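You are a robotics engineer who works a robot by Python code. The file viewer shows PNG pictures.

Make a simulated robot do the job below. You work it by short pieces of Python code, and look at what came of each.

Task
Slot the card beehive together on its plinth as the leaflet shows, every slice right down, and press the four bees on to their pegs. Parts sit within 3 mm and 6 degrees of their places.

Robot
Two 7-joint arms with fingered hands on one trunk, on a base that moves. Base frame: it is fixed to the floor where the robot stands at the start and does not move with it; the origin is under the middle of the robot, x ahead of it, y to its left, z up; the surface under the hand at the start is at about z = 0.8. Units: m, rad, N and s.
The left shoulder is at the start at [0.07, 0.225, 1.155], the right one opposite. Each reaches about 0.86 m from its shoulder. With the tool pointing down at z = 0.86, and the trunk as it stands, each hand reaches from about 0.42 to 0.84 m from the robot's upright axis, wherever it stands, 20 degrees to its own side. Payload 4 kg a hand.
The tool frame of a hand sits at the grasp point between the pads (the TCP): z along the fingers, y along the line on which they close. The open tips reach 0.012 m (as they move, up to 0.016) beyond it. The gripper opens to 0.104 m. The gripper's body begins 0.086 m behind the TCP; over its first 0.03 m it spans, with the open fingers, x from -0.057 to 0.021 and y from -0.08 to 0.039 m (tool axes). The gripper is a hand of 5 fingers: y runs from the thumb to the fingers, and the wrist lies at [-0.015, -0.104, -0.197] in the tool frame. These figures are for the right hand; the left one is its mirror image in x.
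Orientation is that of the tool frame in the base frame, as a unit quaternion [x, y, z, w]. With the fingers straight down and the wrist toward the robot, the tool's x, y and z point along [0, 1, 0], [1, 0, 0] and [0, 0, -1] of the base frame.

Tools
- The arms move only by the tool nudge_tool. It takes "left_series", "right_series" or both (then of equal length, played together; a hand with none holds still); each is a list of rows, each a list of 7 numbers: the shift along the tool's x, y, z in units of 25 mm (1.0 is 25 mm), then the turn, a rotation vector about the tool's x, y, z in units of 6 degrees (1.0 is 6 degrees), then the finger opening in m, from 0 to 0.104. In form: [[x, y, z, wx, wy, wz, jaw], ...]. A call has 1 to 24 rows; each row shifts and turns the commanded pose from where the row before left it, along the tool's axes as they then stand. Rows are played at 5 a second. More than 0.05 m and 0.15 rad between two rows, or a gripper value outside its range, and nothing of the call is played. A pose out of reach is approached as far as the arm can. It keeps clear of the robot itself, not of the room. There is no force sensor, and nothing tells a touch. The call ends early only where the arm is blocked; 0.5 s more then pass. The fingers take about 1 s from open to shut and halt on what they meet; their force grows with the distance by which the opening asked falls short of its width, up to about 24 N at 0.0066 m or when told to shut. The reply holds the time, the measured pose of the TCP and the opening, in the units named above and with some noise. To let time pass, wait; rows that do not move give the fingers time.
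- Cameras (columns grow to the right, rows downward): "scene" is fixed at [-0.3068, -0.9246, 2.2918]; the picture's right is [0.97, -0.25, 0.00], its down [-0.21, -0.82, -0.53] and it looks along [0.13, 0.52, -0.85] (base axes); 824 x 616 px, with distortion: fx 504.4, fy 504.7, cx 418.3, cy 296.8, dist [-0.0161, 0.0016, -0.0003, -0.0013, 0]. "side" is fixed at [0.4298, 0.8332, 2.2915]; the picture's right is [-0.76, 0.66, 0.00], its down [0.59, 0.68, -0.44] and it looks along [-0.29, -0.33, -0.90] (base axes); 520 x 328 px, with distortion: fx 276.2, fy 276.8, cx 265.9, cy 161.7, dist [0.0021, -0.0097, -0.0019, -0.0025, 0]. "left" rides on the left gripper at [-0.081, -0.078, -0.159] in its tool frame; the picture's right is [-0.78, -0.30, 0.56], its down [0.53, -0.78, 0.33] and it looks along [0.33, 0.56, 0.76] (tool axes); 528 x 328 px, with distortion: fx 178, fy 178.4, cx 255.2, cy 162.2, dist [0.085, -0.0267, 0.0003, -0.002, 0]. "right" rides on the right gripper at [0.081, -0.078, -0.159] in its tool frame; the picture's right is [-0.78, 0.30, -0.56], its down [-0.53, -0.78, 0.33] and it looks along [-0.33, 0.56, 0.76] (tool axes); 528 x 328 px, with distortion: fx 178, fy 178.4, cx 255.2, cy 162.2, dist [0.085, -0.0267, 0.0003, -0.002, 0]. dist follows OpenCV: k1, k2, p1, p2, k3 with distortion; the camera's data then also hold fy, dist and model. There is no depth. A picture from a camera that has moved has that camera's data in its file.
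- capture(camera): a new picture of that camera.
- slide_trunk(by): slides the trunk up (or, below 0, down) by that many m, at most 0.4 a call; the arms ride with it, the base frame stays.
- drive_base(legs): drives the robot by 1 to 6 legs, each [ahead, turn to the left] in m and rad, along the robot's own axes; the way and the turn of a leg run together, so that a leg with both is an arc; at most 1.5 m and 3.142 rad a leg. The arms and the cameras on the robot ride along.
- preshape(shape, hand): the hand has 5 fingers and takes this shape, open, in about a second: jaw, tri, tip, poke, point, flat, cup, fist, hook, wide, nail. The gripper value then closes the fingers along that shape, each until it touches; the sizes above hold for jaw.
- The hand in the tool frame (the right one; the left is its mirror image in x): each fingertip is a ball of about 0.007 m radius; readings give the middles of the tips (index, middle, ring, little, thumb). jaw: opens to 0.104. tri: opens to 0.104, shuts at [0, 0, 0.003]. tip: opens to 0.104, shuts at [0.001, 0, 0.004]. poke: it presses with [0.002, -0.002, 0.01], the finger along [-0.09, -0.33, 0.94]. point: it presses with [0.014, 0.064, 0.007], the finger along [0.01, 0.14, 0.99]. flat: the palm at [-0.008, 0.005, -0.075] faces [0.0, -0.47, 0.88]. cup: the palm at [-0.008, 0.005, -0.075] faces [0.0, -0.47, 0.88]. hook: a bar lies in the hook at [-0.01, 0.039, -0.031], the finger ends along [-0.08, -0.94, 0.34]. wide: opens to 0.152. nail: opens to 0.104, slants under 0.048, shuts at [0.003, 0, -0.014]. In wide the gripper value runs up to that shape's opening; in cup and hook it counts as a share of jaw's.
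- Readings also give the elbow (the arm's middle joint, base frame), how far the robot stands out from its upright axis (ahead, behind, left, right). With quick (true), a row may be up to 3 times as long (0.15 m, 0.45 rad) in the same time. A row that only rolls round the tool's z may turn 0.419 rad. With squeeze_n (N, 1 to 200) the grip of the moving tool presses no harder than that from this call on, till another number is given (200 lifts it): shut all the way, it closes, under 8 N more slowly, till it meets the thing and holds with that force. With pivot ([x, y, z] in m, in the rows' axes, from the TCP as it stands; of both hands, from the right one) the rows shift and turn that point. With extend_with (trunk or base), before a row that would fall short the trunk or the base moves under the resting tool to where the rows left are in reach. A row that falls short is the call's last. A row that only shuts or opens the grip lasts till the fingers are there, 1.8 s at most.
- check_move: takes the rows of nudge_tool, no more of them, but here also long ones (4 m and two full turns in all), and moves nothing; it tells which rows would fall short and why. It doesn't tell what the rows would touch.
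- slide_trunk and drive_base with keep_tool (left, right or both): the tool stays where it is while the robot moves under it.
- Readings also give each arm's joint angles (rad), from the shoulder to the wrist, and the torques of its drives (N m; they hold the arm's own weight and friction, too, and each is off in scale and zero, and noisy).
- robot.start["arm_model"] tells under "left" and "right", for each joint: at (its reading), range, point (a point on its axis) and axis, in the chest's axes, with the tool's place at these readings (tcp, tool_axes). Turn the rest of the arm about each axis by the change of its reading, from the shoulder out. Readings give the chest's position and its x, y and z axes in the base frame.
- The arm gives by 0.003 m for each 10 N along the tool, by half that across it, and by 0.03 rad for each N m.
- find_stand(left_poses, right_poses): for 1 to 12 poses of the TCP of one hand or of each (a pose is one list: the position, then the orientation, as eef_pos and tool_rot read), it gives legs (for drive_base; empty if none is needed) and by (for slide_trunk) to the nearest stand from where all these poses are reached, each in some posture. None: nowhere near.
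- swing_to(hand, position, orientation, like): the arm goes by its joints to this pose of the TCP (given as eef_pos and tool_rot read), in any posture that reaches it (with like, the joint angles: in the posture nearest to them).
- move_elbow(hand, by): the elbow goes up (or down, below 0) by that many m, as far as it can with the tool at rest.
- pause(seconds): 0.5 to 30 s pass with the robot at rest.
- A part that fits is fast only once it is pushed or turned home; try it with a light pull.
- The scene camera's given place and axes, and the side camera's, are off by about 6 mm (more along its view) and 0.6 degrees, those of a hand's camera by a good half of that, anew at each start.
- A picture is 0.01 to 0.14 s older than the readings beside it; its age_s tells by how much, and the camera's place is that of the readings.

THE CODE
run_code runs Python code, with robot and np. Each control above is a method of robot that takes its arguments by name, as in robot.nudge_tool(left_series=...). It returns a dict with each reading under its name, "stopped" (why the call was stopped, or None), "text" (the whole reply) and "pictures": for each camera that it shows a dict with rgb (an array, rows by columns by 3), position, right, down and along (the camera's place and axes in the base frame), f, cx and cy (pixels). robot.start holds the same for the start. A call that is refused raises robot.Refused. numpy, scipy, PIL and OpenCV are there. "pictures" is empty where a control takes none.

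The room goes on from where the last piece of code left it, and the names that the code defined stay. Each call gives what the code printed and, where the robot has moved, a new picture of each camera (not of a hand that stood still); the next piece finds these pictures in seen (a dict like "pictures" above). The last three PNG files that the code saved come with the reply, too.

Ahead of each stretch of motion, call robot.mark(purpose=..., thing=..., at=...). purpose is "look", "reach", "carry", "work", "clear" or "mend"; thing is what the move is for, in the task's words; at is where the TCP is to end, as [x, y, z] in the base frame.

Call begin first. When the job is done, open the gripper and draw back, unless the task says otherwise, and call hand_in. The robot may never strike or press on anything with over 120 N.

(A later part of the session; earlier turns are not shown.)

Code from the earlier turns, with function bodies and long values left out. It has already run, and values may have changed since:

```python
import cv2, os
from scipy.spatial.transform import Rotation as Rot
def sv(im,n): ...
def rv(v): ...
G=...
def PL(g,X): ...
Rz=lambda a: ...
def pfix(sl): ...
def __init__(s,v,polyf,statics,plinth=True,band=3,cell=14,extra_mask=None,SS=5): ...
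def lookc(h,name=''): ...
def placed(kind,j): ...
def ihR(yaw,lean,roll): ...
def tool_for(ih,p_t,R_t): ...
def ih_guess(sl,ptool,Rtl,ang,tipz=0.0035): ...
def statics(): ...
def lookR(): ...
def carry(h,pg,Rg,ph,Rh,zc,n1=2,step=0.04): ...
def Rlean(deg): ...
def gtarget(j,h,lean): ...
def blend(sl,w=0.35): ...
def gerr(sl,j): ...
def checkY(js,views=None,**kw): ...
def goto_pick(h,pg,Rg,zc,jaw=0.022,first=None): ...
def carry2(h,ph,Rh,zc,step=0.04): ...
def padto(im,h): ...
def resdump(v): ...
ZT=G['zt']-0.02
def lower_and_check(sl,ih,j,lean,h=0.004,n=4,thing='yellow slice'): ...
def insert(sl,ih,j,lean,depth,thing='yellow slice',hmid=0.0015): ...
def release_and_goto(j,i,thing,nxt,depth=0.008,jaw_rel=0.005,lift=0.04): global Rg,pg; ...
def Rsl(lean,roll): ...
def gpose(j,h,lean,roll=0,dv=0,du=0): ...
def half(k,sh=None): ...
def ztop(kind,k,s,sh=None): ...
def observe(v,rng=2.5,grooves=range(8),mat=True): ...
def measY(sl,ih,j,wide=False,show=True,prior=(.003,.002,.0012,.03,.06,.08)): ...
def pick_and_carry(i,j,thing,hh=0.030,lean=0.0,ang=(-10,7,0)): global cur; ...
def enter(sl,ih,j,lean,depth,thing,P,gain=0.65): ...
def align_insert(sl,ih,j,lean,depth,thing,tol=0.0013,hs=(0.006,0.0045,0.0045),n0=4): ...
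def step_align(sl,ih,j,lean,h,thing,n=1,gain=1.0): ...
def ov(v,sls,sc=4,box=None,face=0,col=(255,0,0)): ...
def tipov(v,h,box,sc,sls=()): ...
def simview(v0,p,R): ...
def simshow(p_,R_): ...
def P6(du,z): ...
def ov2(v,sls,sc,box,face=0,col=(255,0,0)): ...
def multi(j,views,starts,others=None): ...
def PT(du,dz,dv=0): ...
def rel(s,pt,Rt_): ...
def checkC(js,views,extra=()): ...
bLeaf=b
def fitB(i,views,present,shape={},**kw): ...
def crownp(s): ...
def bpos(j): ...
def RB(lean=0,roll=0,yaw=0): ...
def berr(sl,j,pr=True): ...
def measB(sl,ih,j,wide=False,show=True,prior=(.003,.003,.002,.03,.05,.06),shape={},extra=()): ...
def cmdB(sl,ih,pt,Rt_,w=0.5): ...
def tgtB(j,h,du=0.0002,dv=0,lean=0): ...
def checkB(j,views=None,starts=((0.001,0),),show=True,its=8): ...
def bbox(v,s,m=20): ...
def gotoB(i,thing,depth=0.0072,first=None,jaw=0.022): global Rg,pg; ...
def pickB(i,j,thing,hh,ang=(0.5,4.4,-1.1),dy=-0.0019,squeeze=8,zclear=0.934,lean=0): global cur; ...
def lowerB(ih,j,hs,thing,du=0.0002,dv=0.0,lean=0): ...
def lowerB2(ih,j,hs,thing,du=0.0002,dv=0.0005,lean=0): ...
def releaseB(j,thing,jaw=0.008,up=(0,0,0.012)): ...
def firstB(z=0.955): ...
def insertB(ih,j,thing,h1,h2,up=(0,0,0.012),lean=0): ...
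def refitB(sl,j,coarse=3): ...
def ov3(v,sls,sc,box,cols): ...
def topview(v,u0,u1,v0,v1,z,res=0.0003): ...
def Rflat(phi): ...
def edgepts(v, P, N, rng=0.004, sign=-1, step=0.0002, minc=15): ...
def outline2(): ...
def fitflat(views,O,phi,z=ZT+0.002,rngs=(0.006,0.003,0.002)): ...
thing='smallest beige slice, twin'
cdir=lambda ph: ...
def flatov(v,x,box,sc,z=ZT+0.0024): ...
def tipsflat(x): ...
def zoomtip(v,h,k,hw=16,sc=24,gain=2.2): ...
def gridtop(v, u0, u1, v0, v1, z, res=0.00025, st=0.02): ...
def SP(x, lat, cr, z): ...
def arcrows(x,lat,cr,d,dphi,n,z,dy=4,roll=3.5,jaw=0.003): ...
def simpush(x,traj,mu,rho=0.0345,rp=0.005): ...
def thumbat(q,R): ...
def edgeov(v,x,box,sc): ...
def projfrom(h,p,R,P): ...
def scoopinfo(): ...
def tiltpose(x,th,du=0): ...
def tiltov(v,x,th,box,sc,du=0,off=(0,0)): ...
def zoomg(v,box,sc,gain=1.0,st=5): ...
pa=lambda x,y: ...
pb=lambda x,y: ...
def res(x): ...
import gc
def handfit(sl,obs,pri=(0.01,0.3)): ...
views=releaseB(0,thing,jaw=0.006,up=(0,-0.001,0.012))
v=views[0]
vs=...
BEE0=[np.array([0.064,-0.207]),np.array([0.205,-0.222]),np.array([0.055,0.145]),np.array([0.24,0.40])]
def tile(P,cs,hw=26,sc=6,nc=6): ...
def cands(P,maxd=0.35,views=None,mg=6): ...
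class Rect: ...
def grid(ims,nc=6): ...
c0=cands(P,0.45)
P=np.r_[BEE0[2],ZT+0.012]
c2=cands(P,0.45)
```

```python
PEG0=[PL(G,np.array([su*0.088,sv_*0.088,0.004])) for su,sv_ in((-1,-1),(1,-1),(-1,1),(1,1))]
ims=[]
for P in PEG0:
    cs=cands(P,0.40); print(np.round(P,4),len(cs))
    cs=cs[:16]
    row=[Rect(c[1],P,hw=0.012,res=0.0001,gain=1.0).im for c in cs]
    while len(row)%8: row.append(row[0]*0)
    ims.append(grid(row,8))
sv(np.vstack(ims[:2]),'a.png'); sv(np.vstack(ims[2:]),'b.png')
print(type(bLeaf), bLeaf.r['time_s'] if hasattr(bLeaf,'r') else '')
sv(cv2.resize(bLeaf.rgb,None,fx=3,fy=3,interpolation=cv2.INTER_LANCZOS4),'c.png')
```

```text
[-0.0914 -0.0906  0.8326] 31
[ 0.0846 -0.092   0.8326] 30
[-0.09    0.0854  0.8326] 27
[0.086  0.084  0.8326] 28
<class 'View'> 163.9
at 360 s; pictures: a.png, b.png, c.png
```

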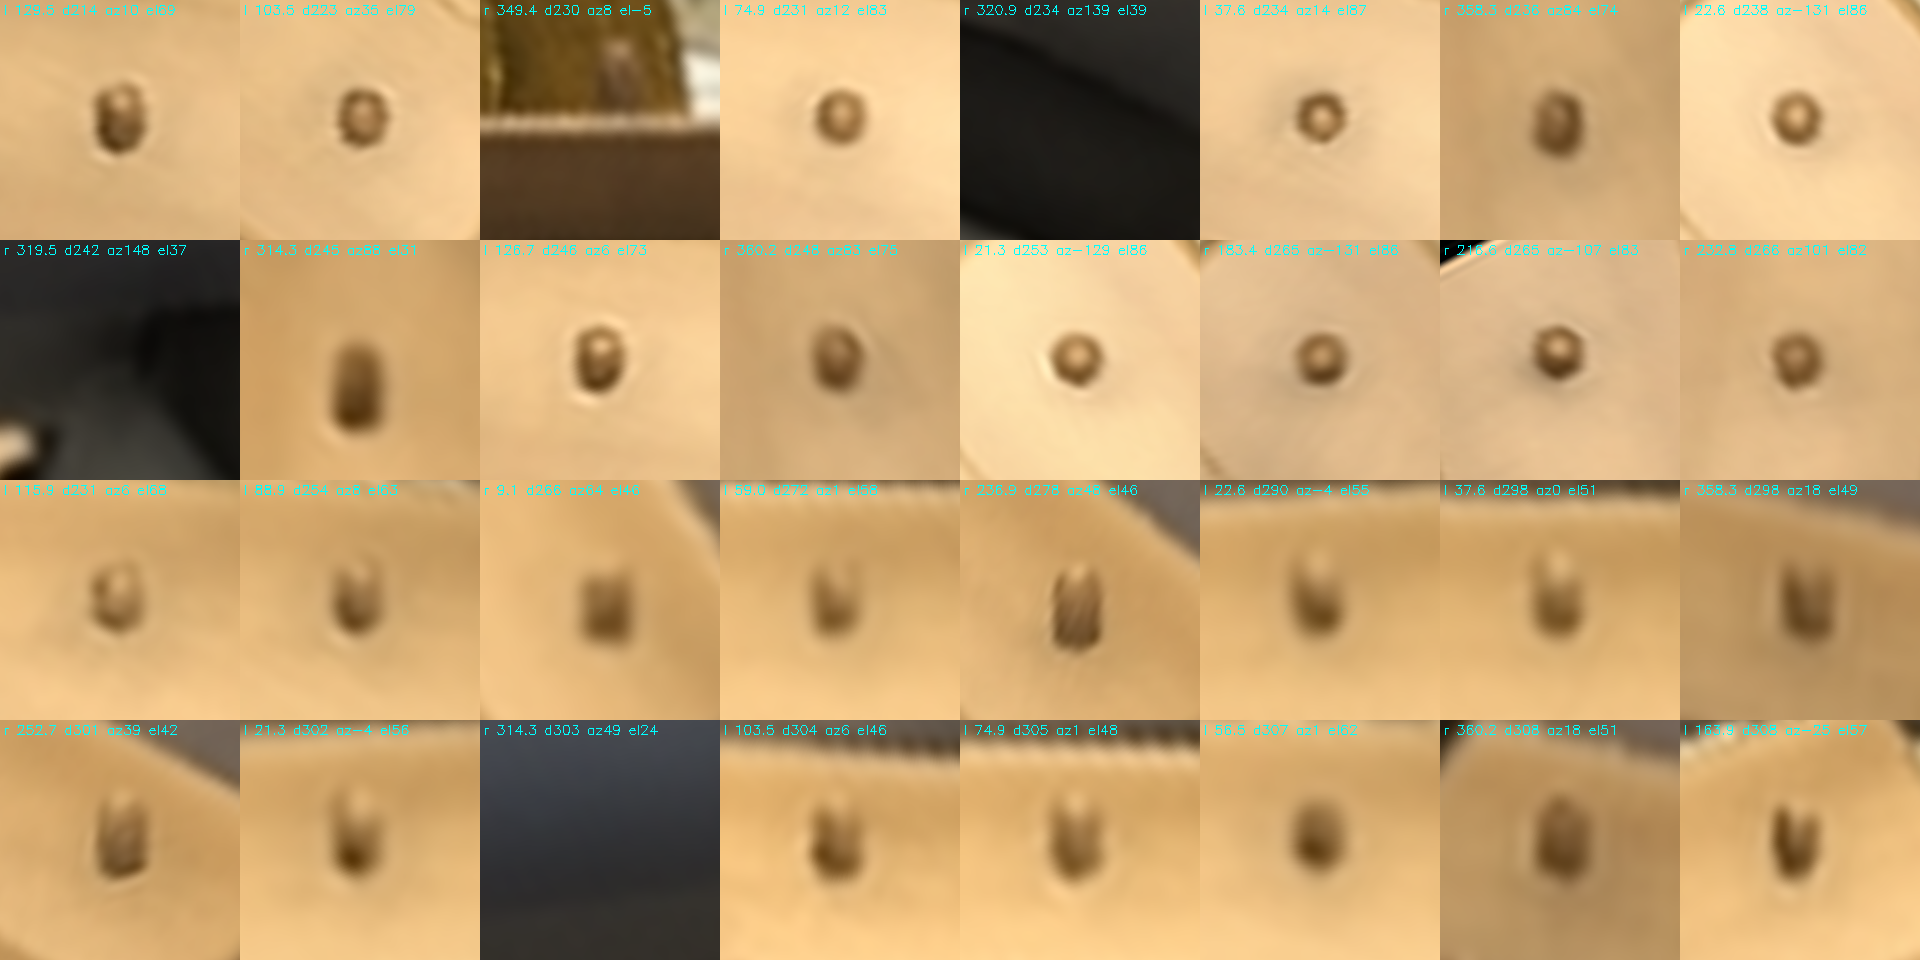

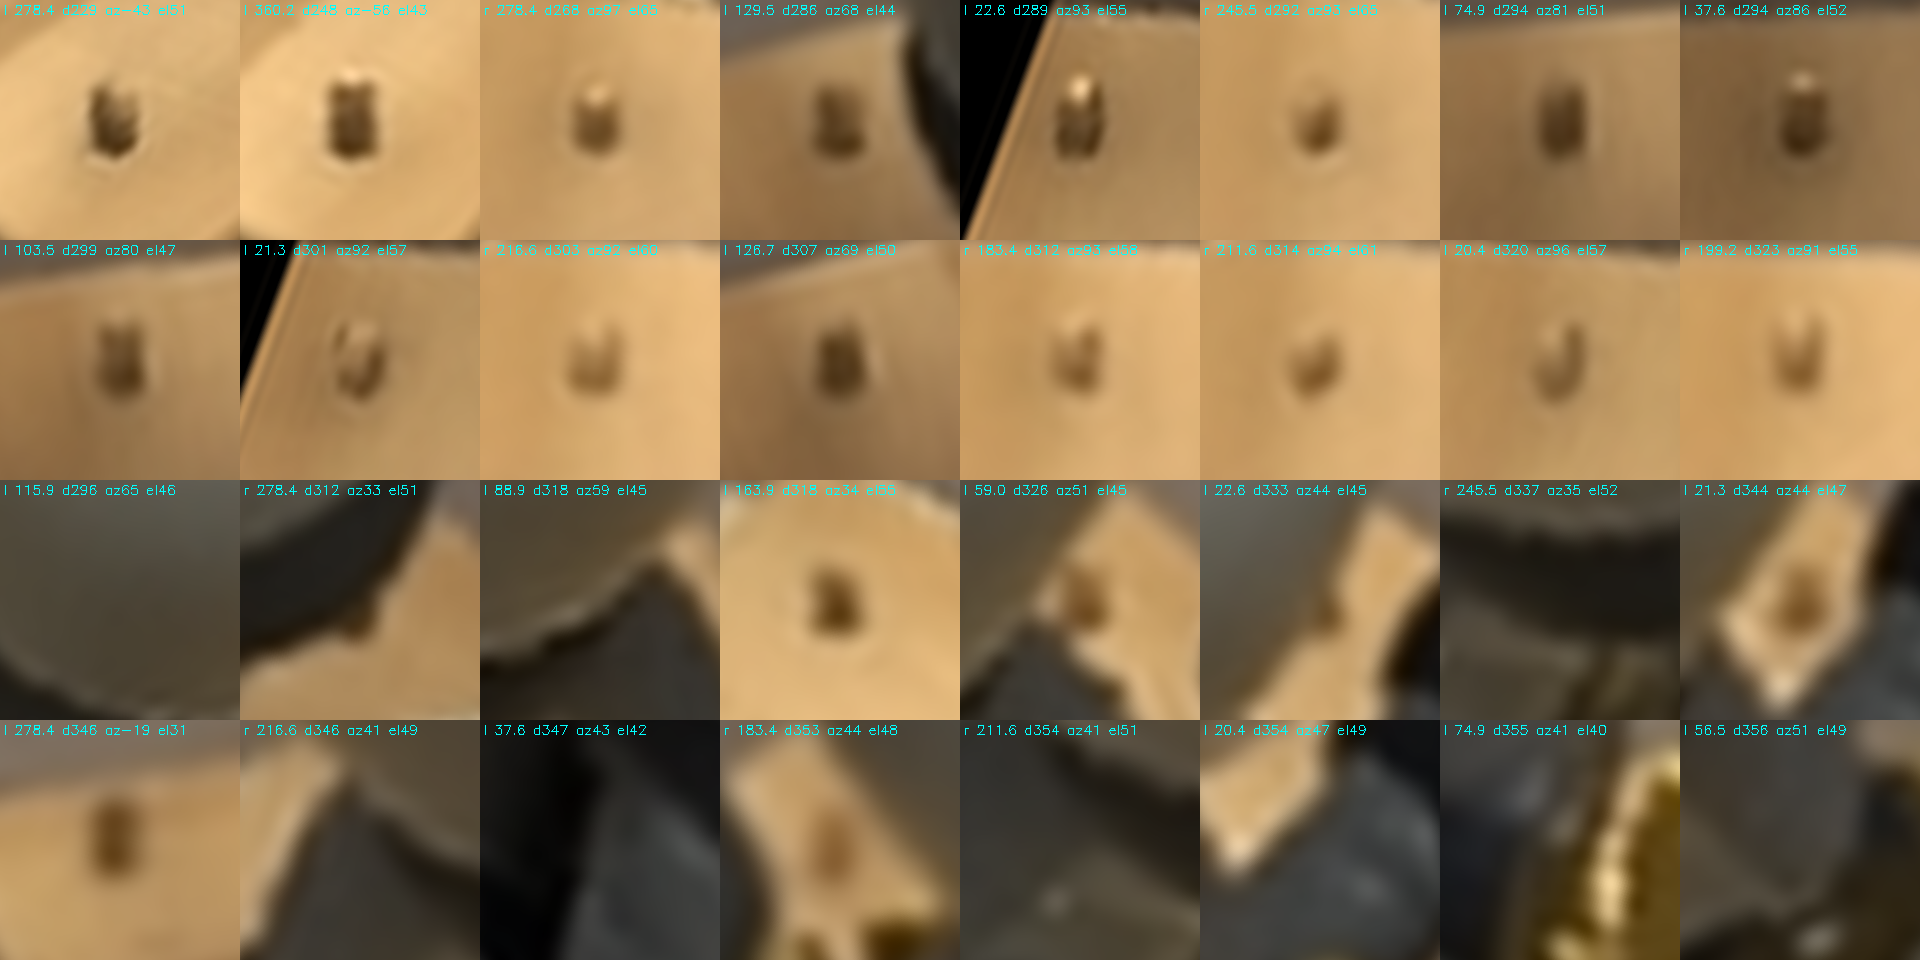

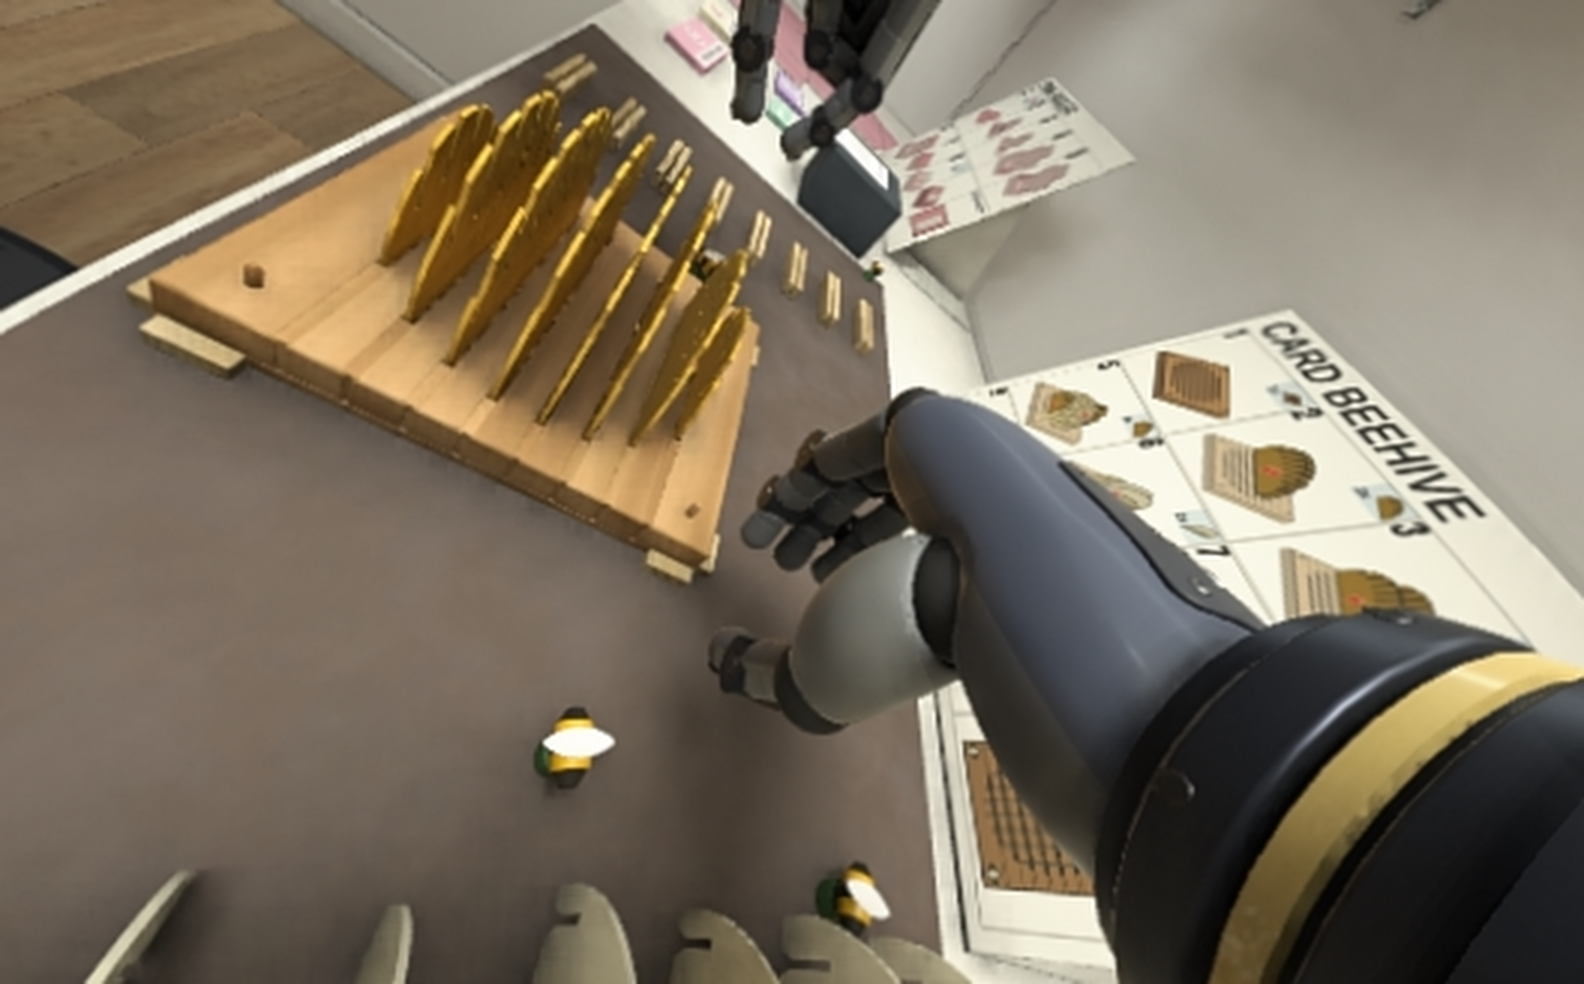

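```python
BP=dict(rb=6.5,hb=10.5,zb=17.,r0=7.,s0=2.4,r1=6.6,s1=7.2,r2=5.8,r3=3.,s2=12.,zw=24.5,lw=12.,ww=4.5,tw=1.)
_t=np.linspace(0,2*np.pi,25)[:-1]; _c,_s=np.cos(_t),np.sin(_t)
def beeprims(bp):
    ring=lambda y,r: np.c_[r*_c,np.full(24,y),bp['zb']+r*_s]
    base=np.vstack([np.c_[bp['rb']*_c,bp['rb']*_s,np.full(24,z)] for z in(0,bp['hb'])])
    segs=[]
    for sg in(-1,1):
        segs.append((1,np.vstack([ring(sg*bp['s1'],bp['r2']),ring(sg*bp['s2'],bp['r3'])])))
        segs.append((2,np.vstack([ring(sg*bp['s0'],bp['r0']),ring(sg*bp['s1'],bp['r1'])])))
    segs.append((1,np.vstack([ring(-bp['s0'],bp['r0']),ring(bp['s0'],bp['r0'])])))
    xs=np.linspace(-1,1,11); wing=np.vstack([np.c_[np.full(8,x*bp['lw']),bp['ww']*(1-0.85*x*x)*_c[::3],bp['zw']+bp['tw']*(1-0.85*x*x)*_s[::3]] for x in xs])
    return base*1e-3,[(k,q*1e-3) for k,q in segs],wing*1e-3
class Bee:
    def __init__(s,p,yaw,R=None): s.p=np.array(p,float); s.R=Rz(np.radians(yaw)) if R is None else R   # local y: body axis, x: wing
    def info(s):
        z=s.R[:,2]; return 'p %s body dir %.1f tilt(u,v) %.1f %.1f'%(np.round(s.p*1e3,1),(np.degrees(np.arctan2(s.R[1,1],s.R[0,1]))+90)%180-90,np.degrees(z[0]),np.degrees(z[1]))
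SSb=6
def beecover(v,p,R,bp,box,sig=0.55):
    base,segs,wing=beeprims(bp); cam=(v.cam()[0]-p)@R
    segs=sorted(segs,key=lambda q:-abs(q[1][:,1].mean()-cam[1]))
    H,W_=box[3]-box[1],box[2]-box[0]; lab=np.zeros((H*SSb,W_*SSb),np.uint8)
    for k,Q in [(0,base)]+segs+[(3,wing)]:
        uv=(v.P(p+Q@R.T)-box[:2]+0.5)*SSb-0.5
        cv2.fillConvexPoly(lab,cv2.convexHull((uv*16).round().astype(np.int32)),k+1,cv2.LINE_8,4)
    out=[cv2.resize(cv2.GaussianBlur((lab==k).astype(np.float32),(0,0),sig*SSb),(W_,H),interpolation=cv2.INTER_AREA) for k in range(5)]
    return np.stack(out,-1)
class BeeObs:
    def __init__(s,v,bee,mask=None,mg=3):
        s.v=v; base,segs,wing=beeprims(BP); Q=np.vstack([base,wing]+[q for _,q in segs]); uv=v.P(bee.p+Q@bee.R.T)
        lo=np.maximum(np.floor(uv.min(0))-mg-2,0); hi=np.minimum(np.ceil(uv.max(0))+mg+3,[528,328]); s.box=np.r_[lo,hi].astype(int); b=s.box
        s.im=v.rgb[b[1]:b[3],b[0]:b[2]].astype(float); C=beecover(v,bee.p,bee.R,BP,b)
        s.m=cv2.dilate((C[...,0]<0.5).astype(np.uint8),cv2.getStructuringElement(cv2.MORPH_ELLIPSE,(2*mg+1,2*mg+1)))>0
        if mask is not None: s.m&=~mask[b[1]:b[3],b[0]:b[2]]
        yy,xx=np.nonzero(s.m); s.X=(xx-xx.mean())/10; s.Y=(yy-yy.mean())/10; s.y=s.im[s.m]; s.w=np.ones(len(s.y))
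        s.pri=np.array([[130,112,100],[45,80,42],[50,45,42],[225,170,45],[245,245,240.]])*np.clip(np.percentile(s.y[:,0],97)/250,0.6,1)
    def resid(s,p,R,bp,keep=False):
        C=beecover(s.v,p,R,bp,s.box)[s.m]; A=np.hstack([C,C*s.X[:,None],C*s.Y[:,None],C[:,:1]*np.c_[s.X**2,s.Y**2,s.X*s.Y]])
        lam=np.r_[0.01,np.full(4,0.5),np.tile([0.05,1,1,1,2],2),np.full(3,0.3)]; y0=np.vstack([s.pri,np.zeros((13,3))])
        Aw=A*s.w[:,None]; co=np.linalg.solve(Aw.T@A+np.diag(lam),Aw.T@s.y+lam[:,None]*y0); e=s.y-A@co
        if keep: s.fit=A@co; s.e=e; s.co=co
        return (e*np.sqrt(s.w)[:,None]).ravel()/12
    def show(s,sc=8):
        f=np.zeros_like(s.im); f[s.m]=s.fit; a=s.im.copy(); a[~s.m]*=0.45
        return cv2.resize(np.clip(np.vstack([a,f]),0,255).astype(np.uint8),None,fx=sc,fy=sc,interpolation=cv2.INTER_CUBIC)
def beefit(bee,obs,prior,its=6,shape=(),offs=0,ref=None,verbose=True):
    # prior: sd of (x,y,z,rx,ry,rz); offs: sd of a per-view shift across the line of sight
    p0_,R0_=ref if ref else (bee.p.copy(),bee.R.copy()); prior=np.array(prior,float); free=np.nonzero(prior>0)[0]; ns=len(shape); nv=len(obs)*2*(offs>0)
    x=np.r_[(np.r_[bee.p-p0_,Rot.from_matrix(bee.R@R0_.T).as_rotvec()])[free],np.zeros(ns+nv)]; bp0=dict(BP)
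    sd=np.r_[prior[free],np.full(ns,1.5),np.full(nv,offs)]; st=np.r_[np.array([3e-4]*3+[0.03]*3)[free],np.full(ns,0.3),np.full(nv,3e-4)]
    def un(x):
        d=np.zeros(6); d[free]=x[:len(free)]; bp=dict(bp0)
        for k,nm in enumerate(shape): bp[nm]+=x[len(free)+k]
        return p0_+d[:3],rv(d[3:])@R0_,bp
    def one(x,i,keep=False):
        p,R,bp=un(x)
        if nv:
            d=p-obs[i].v.cam()[0]; d/=np.linalg.norm(d); e1=np.cross(d,[0.01,0,1.]); e1/=np.linalg.norm(e1); k=len(free)+ns+2*i; p=p+x[k]*e1+x[k+1]*np.cross(d,e1)
        return obs[i].resid(p,R,bp,keep)
    for it in range(its):
        Hh=np.diag(1/sd**2); g=x/sd**2
        for i,o in enumerate(obs):
            one(x,i,True); o.w=1/np.sqrt(1+((o.e**2).mean(1))/18**2); r=one(x,i)
            ks=list(range(len(free)+ns))+([len(free)+ns+2*i,len(free)+ns+2*i+1] if nv else [])
            J=np.array([(one(x+st[k]*np.eye(len(x))[k],i)-one(x-st[k]*np.eye(len(x))[k],i))/(2*st[k]) for k in ks]).T
            Hh[np.ix_(ks,ks)]+=J.T@J/6; g[ks]+=J.T@r/6
        dx=-np.linalg.solve(Hh,g); dx/=max(1,np.abs(dx/st).max()/5); x=x+dx
        if np.abs(dx/st).max()<0.08: break
    bee.p,bee.R,bp=un(x); BP.update(bp)
    for i in range(len(obs)): one(x,i,True)
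    if verbose: print(bee.info(),'| its',it+1,'rms',[round(float(np.sqrt((o.e**2).mean())),1) for o in obs],'sd',np.round(np.sqrt(np.diag(np.linalg.inv(Hh)))[:len(free)]*1e3,2))
    return x
def showobs(obs,H=640,Wd=1900):
    ims=[]
    for o in obs:
        im=o.show(max(4,int(H/2/(o.box[3]-o.box[1])))); ims.append(padto(im[:H],H))
    return np.hstack(ims)[:,:Wd]
BEES=[Bee([0.0645,-0.2065,ZT],14),Bee([0.205,-0.222,ZT],0),Bee([0.055,0.142,ZT],58),Bee([0.24,0.40,ZT],0)]
sel=[c0[i][1] for i in (0,2,3,5,8,12,9,11,15,21)]
t0=__import__('time').time()
for k in range(2):
    ob=[BeeObs(v,BEES[0]) for v in sel]; x=beefit(BEES[0],ob,(.003,.003,0,0,0,.3),its=5,offs=0.001)
ob=[BeeObs(v,BEES[0]) for v in sel]; x=beefit(BEES[0],ob,(.003,.003,0,0,0,.3),its=7,offs=0.001,shape=tuple(BP))
print({k:round(float(v),2) for k,v in BP.items()}, __import__('time').time()-t0); print(np.round(x[-20:]*1e3,1))
sv(np.vstack([padto(showobs(ob[:5]).transpose(1,0,2),1900).transpose(1,0,2),padto(showobs(ob[5:]).transpose(1,0,2),1900).transpose(1,0,2)]),'a.png')
```

```text
p [  65.7 -205.8  808.6] body dir -71.2 tilt(u,v) 0.0 0.0 | its 5 rms [45.7, 46.4, 33.5, 15.0, 36.9, 15.4, 47.8, 46.9, 44.7, 43.3] sd [0.14 0.13 1.67]
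p [  67.  -204.9  808.6] body dir -67.8 tilt(u,v) 0.0 0.0 | its 5 rms [39.7, 45.7, 31.0, 20.4, 35.0, 19.2, 49.4, 48.9, 46.6, 46.6] sd [0.12 0.12 1.57]
p [  66.5 -204.5  808.6] body dir -71.0 tilt(u,v) 0.0 0.0 | its 7 rms [23.6, 26.1, 20.2, 21.7, 27.3, 16.6, 45.0, 45.0, 39.7, 32.6] sd [0.13 0.12 1.83]
{'rb': 7.1, 'hb': 11.01, 'zb': 18.35, 'r0': 8.1, 's0': 1.69, 'r1': 5.02, 's1': 7.25, 'r2': 5.93, 'r3': 1.15, 's2': 11.64, 'zw': 23.78, 'lw': 10.86, 'ww': 4.78, 'tw': 4.03} 27.430803060531616
[-0.3  0.4 -1.3  1.6 -0.6 -1.1  0.9  1.7 -0.5 -0.1 -1.6 -0.7 -0.5 -0.2 -0.7 -0.4 -1.   0.4 -1.6  0.8]
at 360 s; pictures: a.png
```

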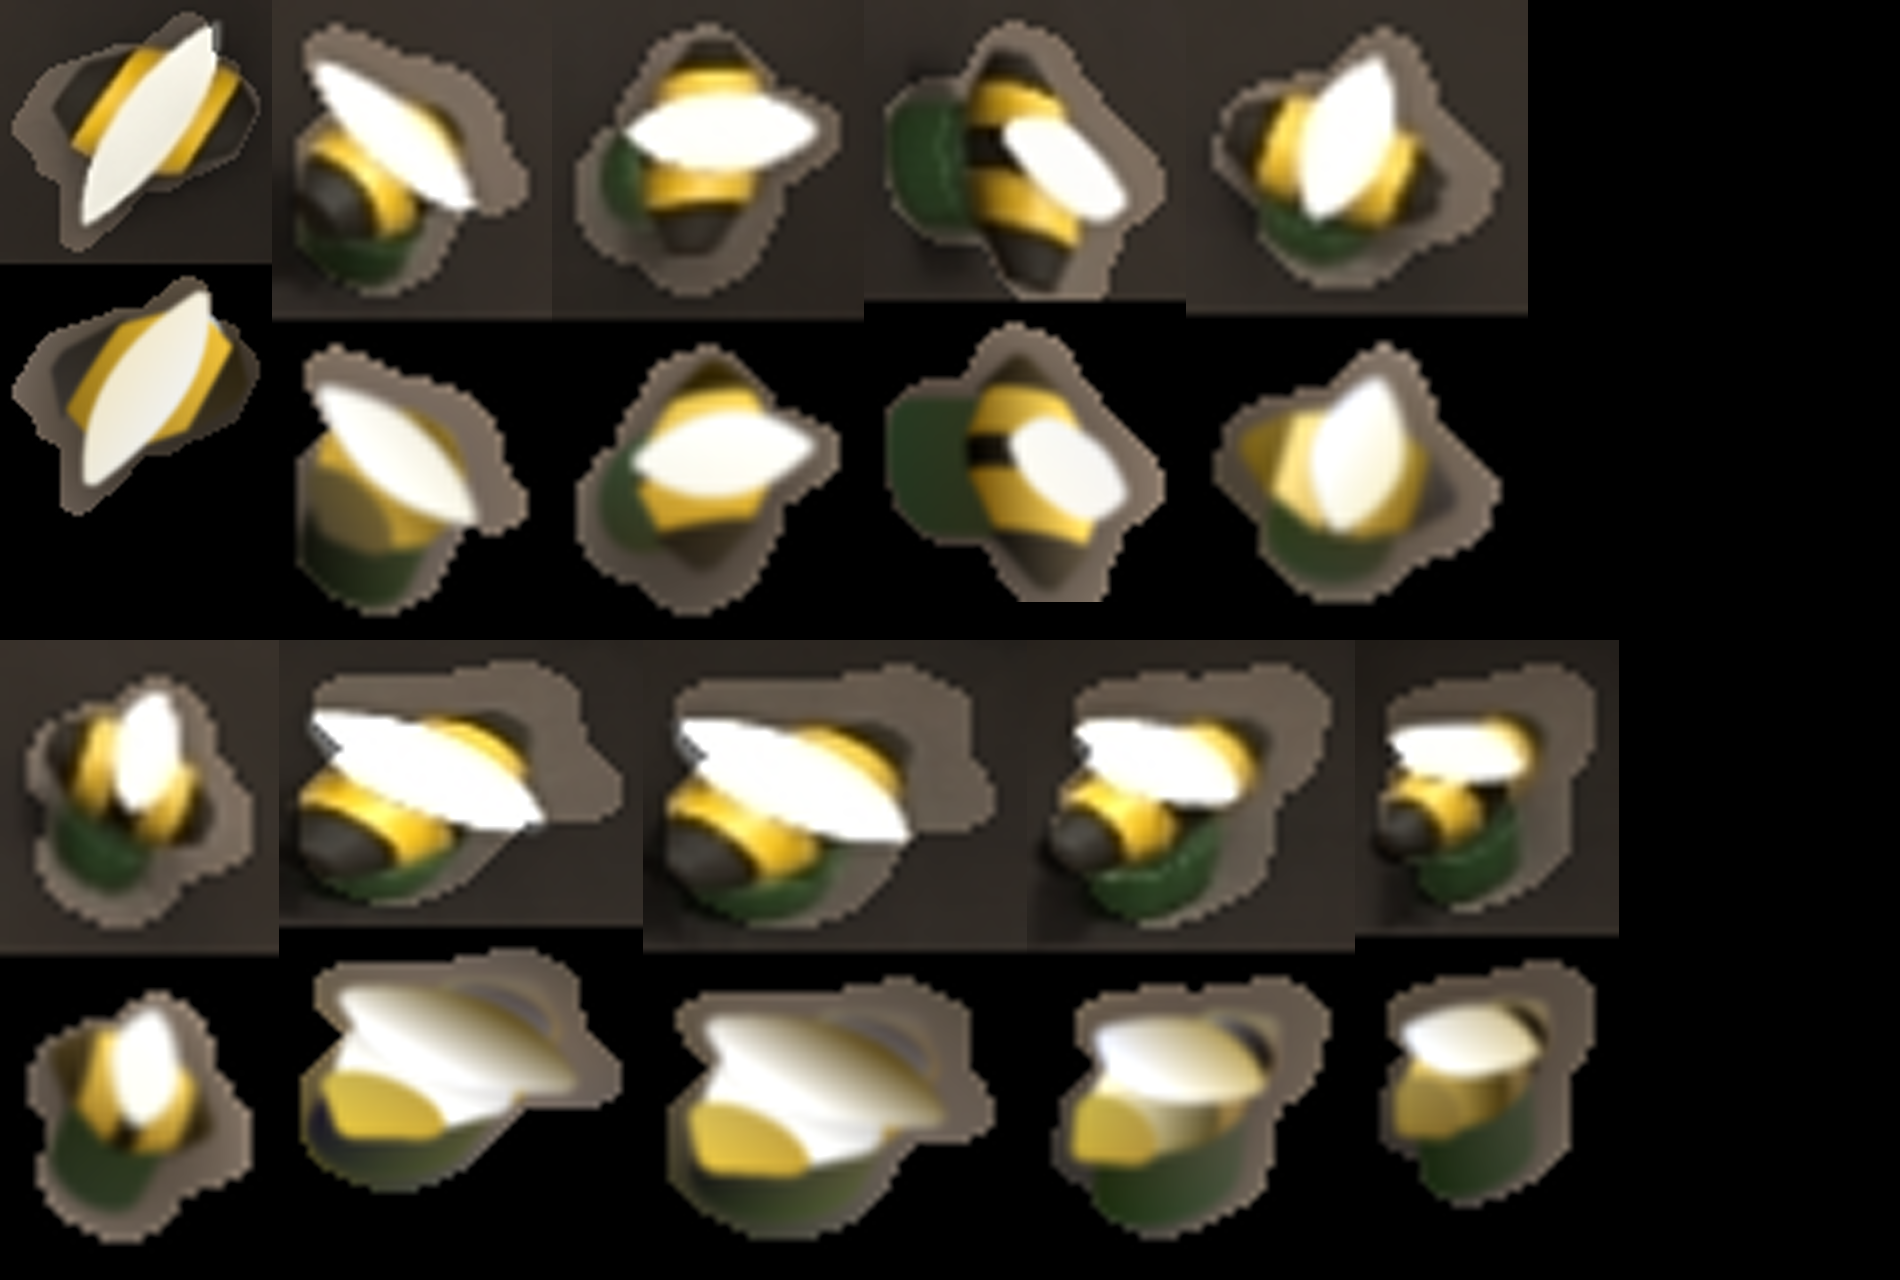

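```python
BP.update(dict(rb=6.5,hb=10.,zb=15.,r0=6.8,s0=2.4,r1=6.4,s1=7.2,r2=5.6,r3=3.,s2=12.,zw=22.,lw=12.,ww=4.5,tw=1.))
def wingc(v,P,hw=0.02):
    rc=Rect(v,P,hw=hw,res=0.00025,gain=1); im=rc.im.astype(float); m=(im.min(2)>0.72*im.min(2).max())&(im.min(2)>170); m[:22]=False
    n,lab,stt,ce=cv2.connectedComponentsWithStats(m.astype(np.uint8)); k=1+stt[1:,4].argmax(); c=ce[k]
    q=rc.P0+((c[0]-rc.n/2+0.5)*rc.r-(c[1]-rc.n/2+0.5)*rc.u)*rc.res; d=q-rc.c
    return rc.c,d/np.linalg.norm(d)
def triang(rays):
    A=sum(np.eye(3)-np.outer(d,d) for c,d in rays); bb=sum((np.eye(3)-np.outer(d,d))@c for c,d in rays); X=np.linalg.solve(A,bb)
    return X,[round(float(np.linalg.norm(np.cross(X-c,d)))*1e3,1) for c,d in rays]
X,e=triang([wingc(c[1],np.r_[BEE0[0],ZT+0.02],0.025) for c in c0[:24]]); print(X-[0,0,ZT],e)
BP['zw']=(X[2]-ZT)*1e3; BP['zb']=BP['zw']-7; BP['hb']=BP['zb']-5
BEES[0]=Bee([X[0],X[1],ZT],14)
for k in range(2):
    ob=[BeeObs(v,BEES[0]) for v in sel]; x=beefit(BEES[0],ob,(.003,.003,0,0,0,.3),its=5,offs=0.001)
ob=[BeeObs(v,BEES[0]) for v in sel]; x=beefit(BEES[0],ob,(.003,.003,0,0,0,.3),its=7,offs=0.001,shape=tuple(BP))
print({k:round(float(v),2) for k,v in BP.items()}); print(np.round(x[-20:]*1e3,1))
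def show2(ob,n=5): return np.vstack([padto(showobs(ob[i:i+n]).transpose(1,0,2),1900).transpose(1,0,2) for i in range(0,len(ob),n)])
sv(show2(ob),'a.png')
```

```text
[ 0.0673 -0.2023  0.0222] [2.1, 1.7, 0.6, 0.3, 0.3, 2.9, 0.9, 0.7, 0.6, 0.5, 0.8, 0.8, 1.5, 0.8, 0.2, 0.8, 1.7, 0.5, 0.4, 0.6, 0.7, 1.0, 0.5, 0.5]
p [  67.6 -202.   808.6] body dir -75.1 tilt(u,v) 0.0 0.0 | its 5 rms [13.6, 14.3, 13.2, 35.7, 12.2, 12.4, 16.0, 15.7, 15.6, 13.6] sd [0.1  0.1  1.07]
p [  67.8 -201.8  808.6] body dir -75.0 tilt(u,v) 0.0 0.0 | its 5 rms [17.9, 14.3, 13.2, 38.7, 12.2, 12.6, 16.0, 15.9, 15.7, 13.7] sd [0.11 0.1  1.11]
p [  66.9 -201.6  808.6] body dir -74.9 tilt(u,v) 0.0 0.0 | its 7 rms [9.7, 11.5, 10.3, 38.3, 9.6, 10.8, 13.4, 13.1, 12.6, 12.1] sd [0.1  0.1  1.18]
{'rb': 7.5, 'hb': 10.39, 'zb': 15.61, 'r0': 6.36, 's0': 2.58, 'r1': 5.52, 's1': 7.32, 'r2': 5.65, 'r3': 2.77, 's2': 11.6, 'zw': 22.49, 'lw': 11.75, 'ww': 4.53, 'tw': 2.63}
[ 1.8  1.6  0.7 -0.3  1.1  0.4  1.   0.2  1.   0.6  1.2 -1.3  0.   0.  -0.3  0.1 -0.2  0.  -0.5 -0.3]
at 360 s; pictures: a.png
```

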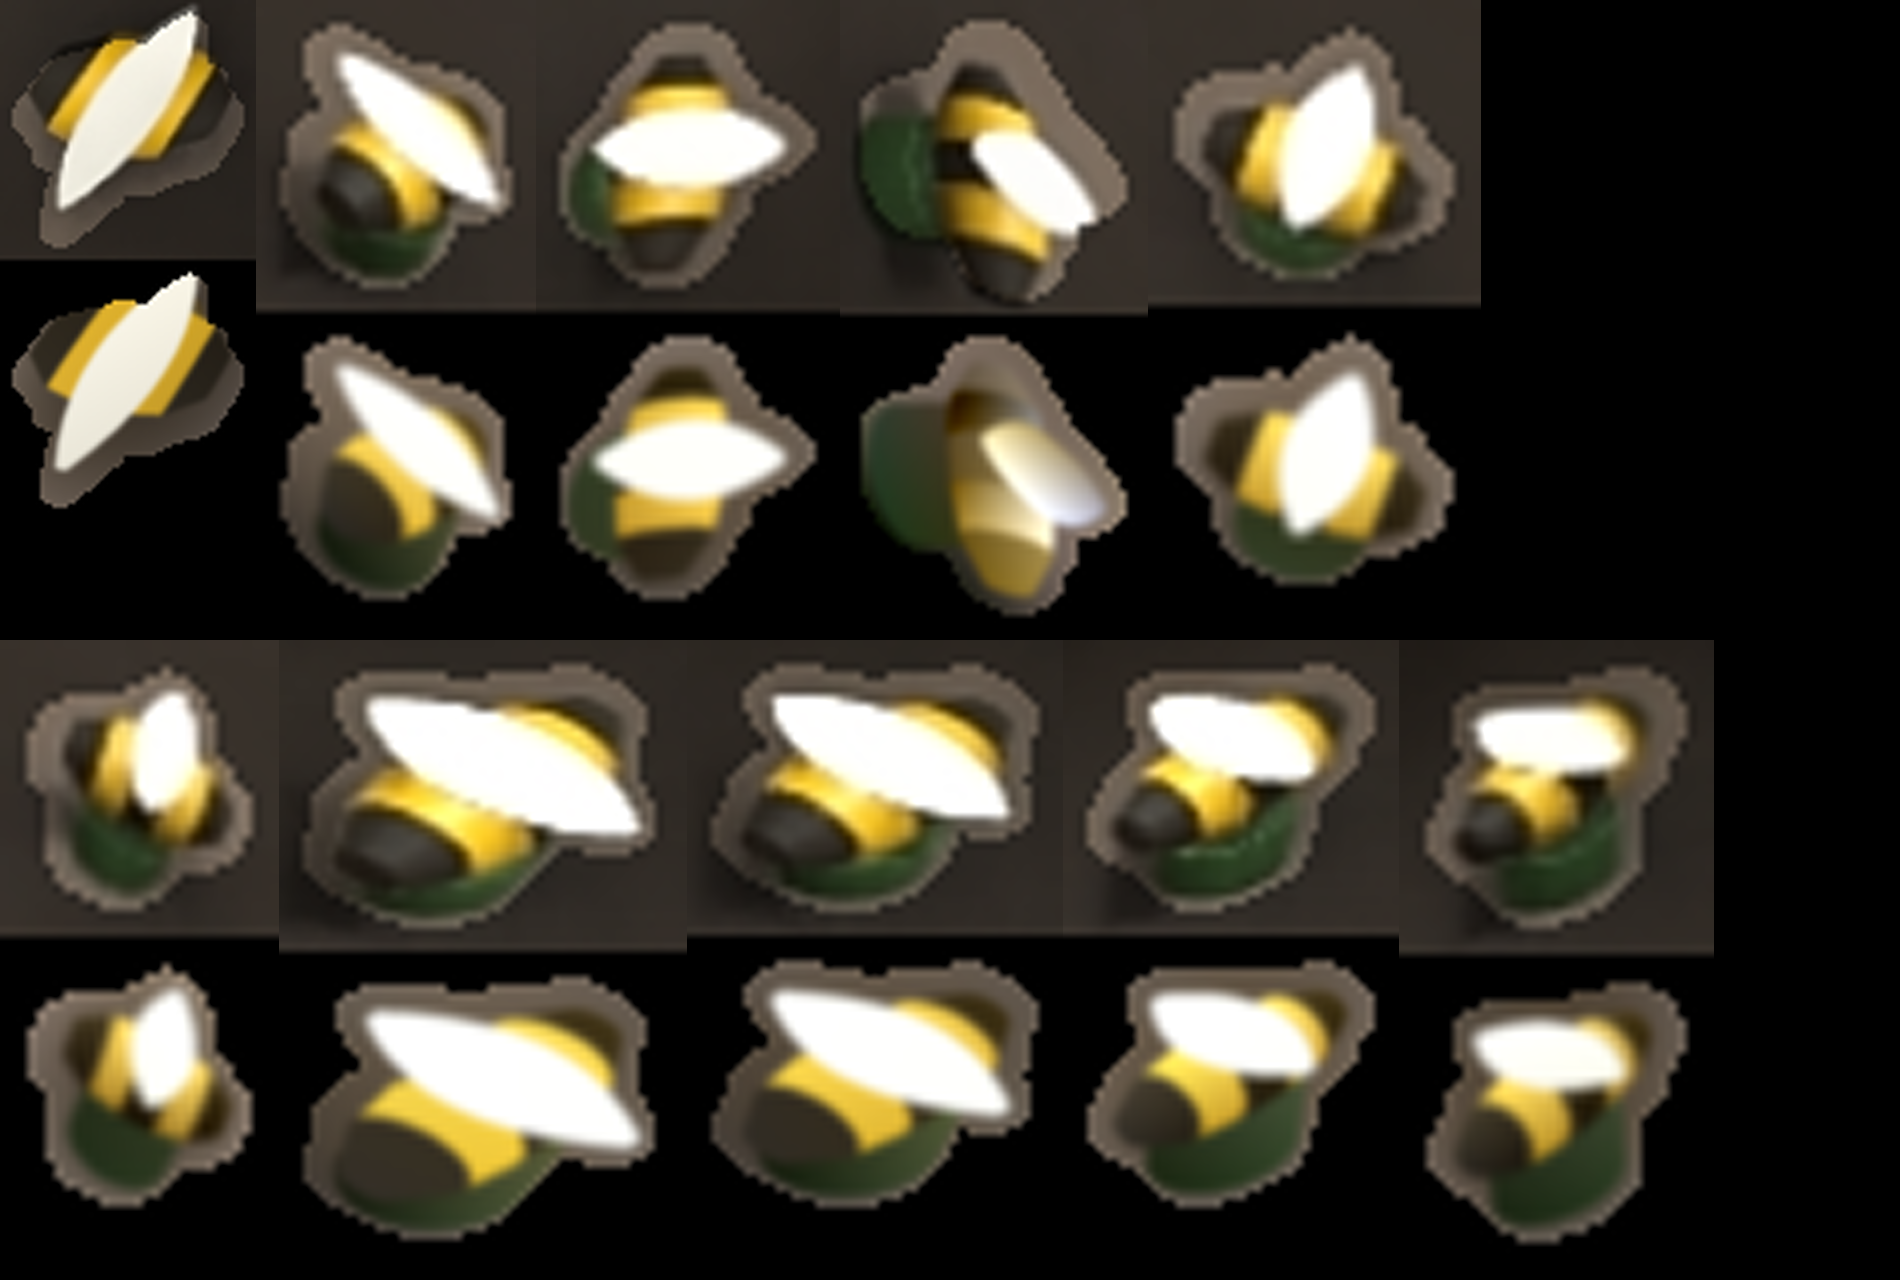

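```python
BP.update(dict(rb=6.6,hb=9.5,zb=15.5,r0=6.7,s0=2.5,r1=6.1,s1=7.2,r2=5.5,r3=2.8,s2=11.7,zw=22.3,lw=11.8,ww=4.5,tw=1.8))
ims=[]
CS={}
for i in (1,3):
    P=np.r_[BEE0[i],ZT+0.012]; CS[i]=cands(P,0.62); print(i,len(CS[i]))
    ims.append(grid([Rect(c[1],P,hw=0.03,res=0.00025).im for c in CS[i][:24]],8))
sv(ims[0],'a.png'); sv(ims[1],'b.png')
vS3=robot.capture(camera='scene')['pictures']['scene']['rgb']; vD=robot.capture(camera='side')['pictures']['side']['rgb']
sv(np.hstack([cv2.resize(vS3[190:310,590:700],None,fx=8,fy=8,interpolation=cv2.INTER_LANCZOS4),cv2.resize(vD[175:271,80:176],None,fx=10,fy=10,interpolation=cv2.INTER_LANCZOS4)]),'c.png')
```

```text
1 30
3 8
at 360 s; pictures: a.png, b.png, c.png
```

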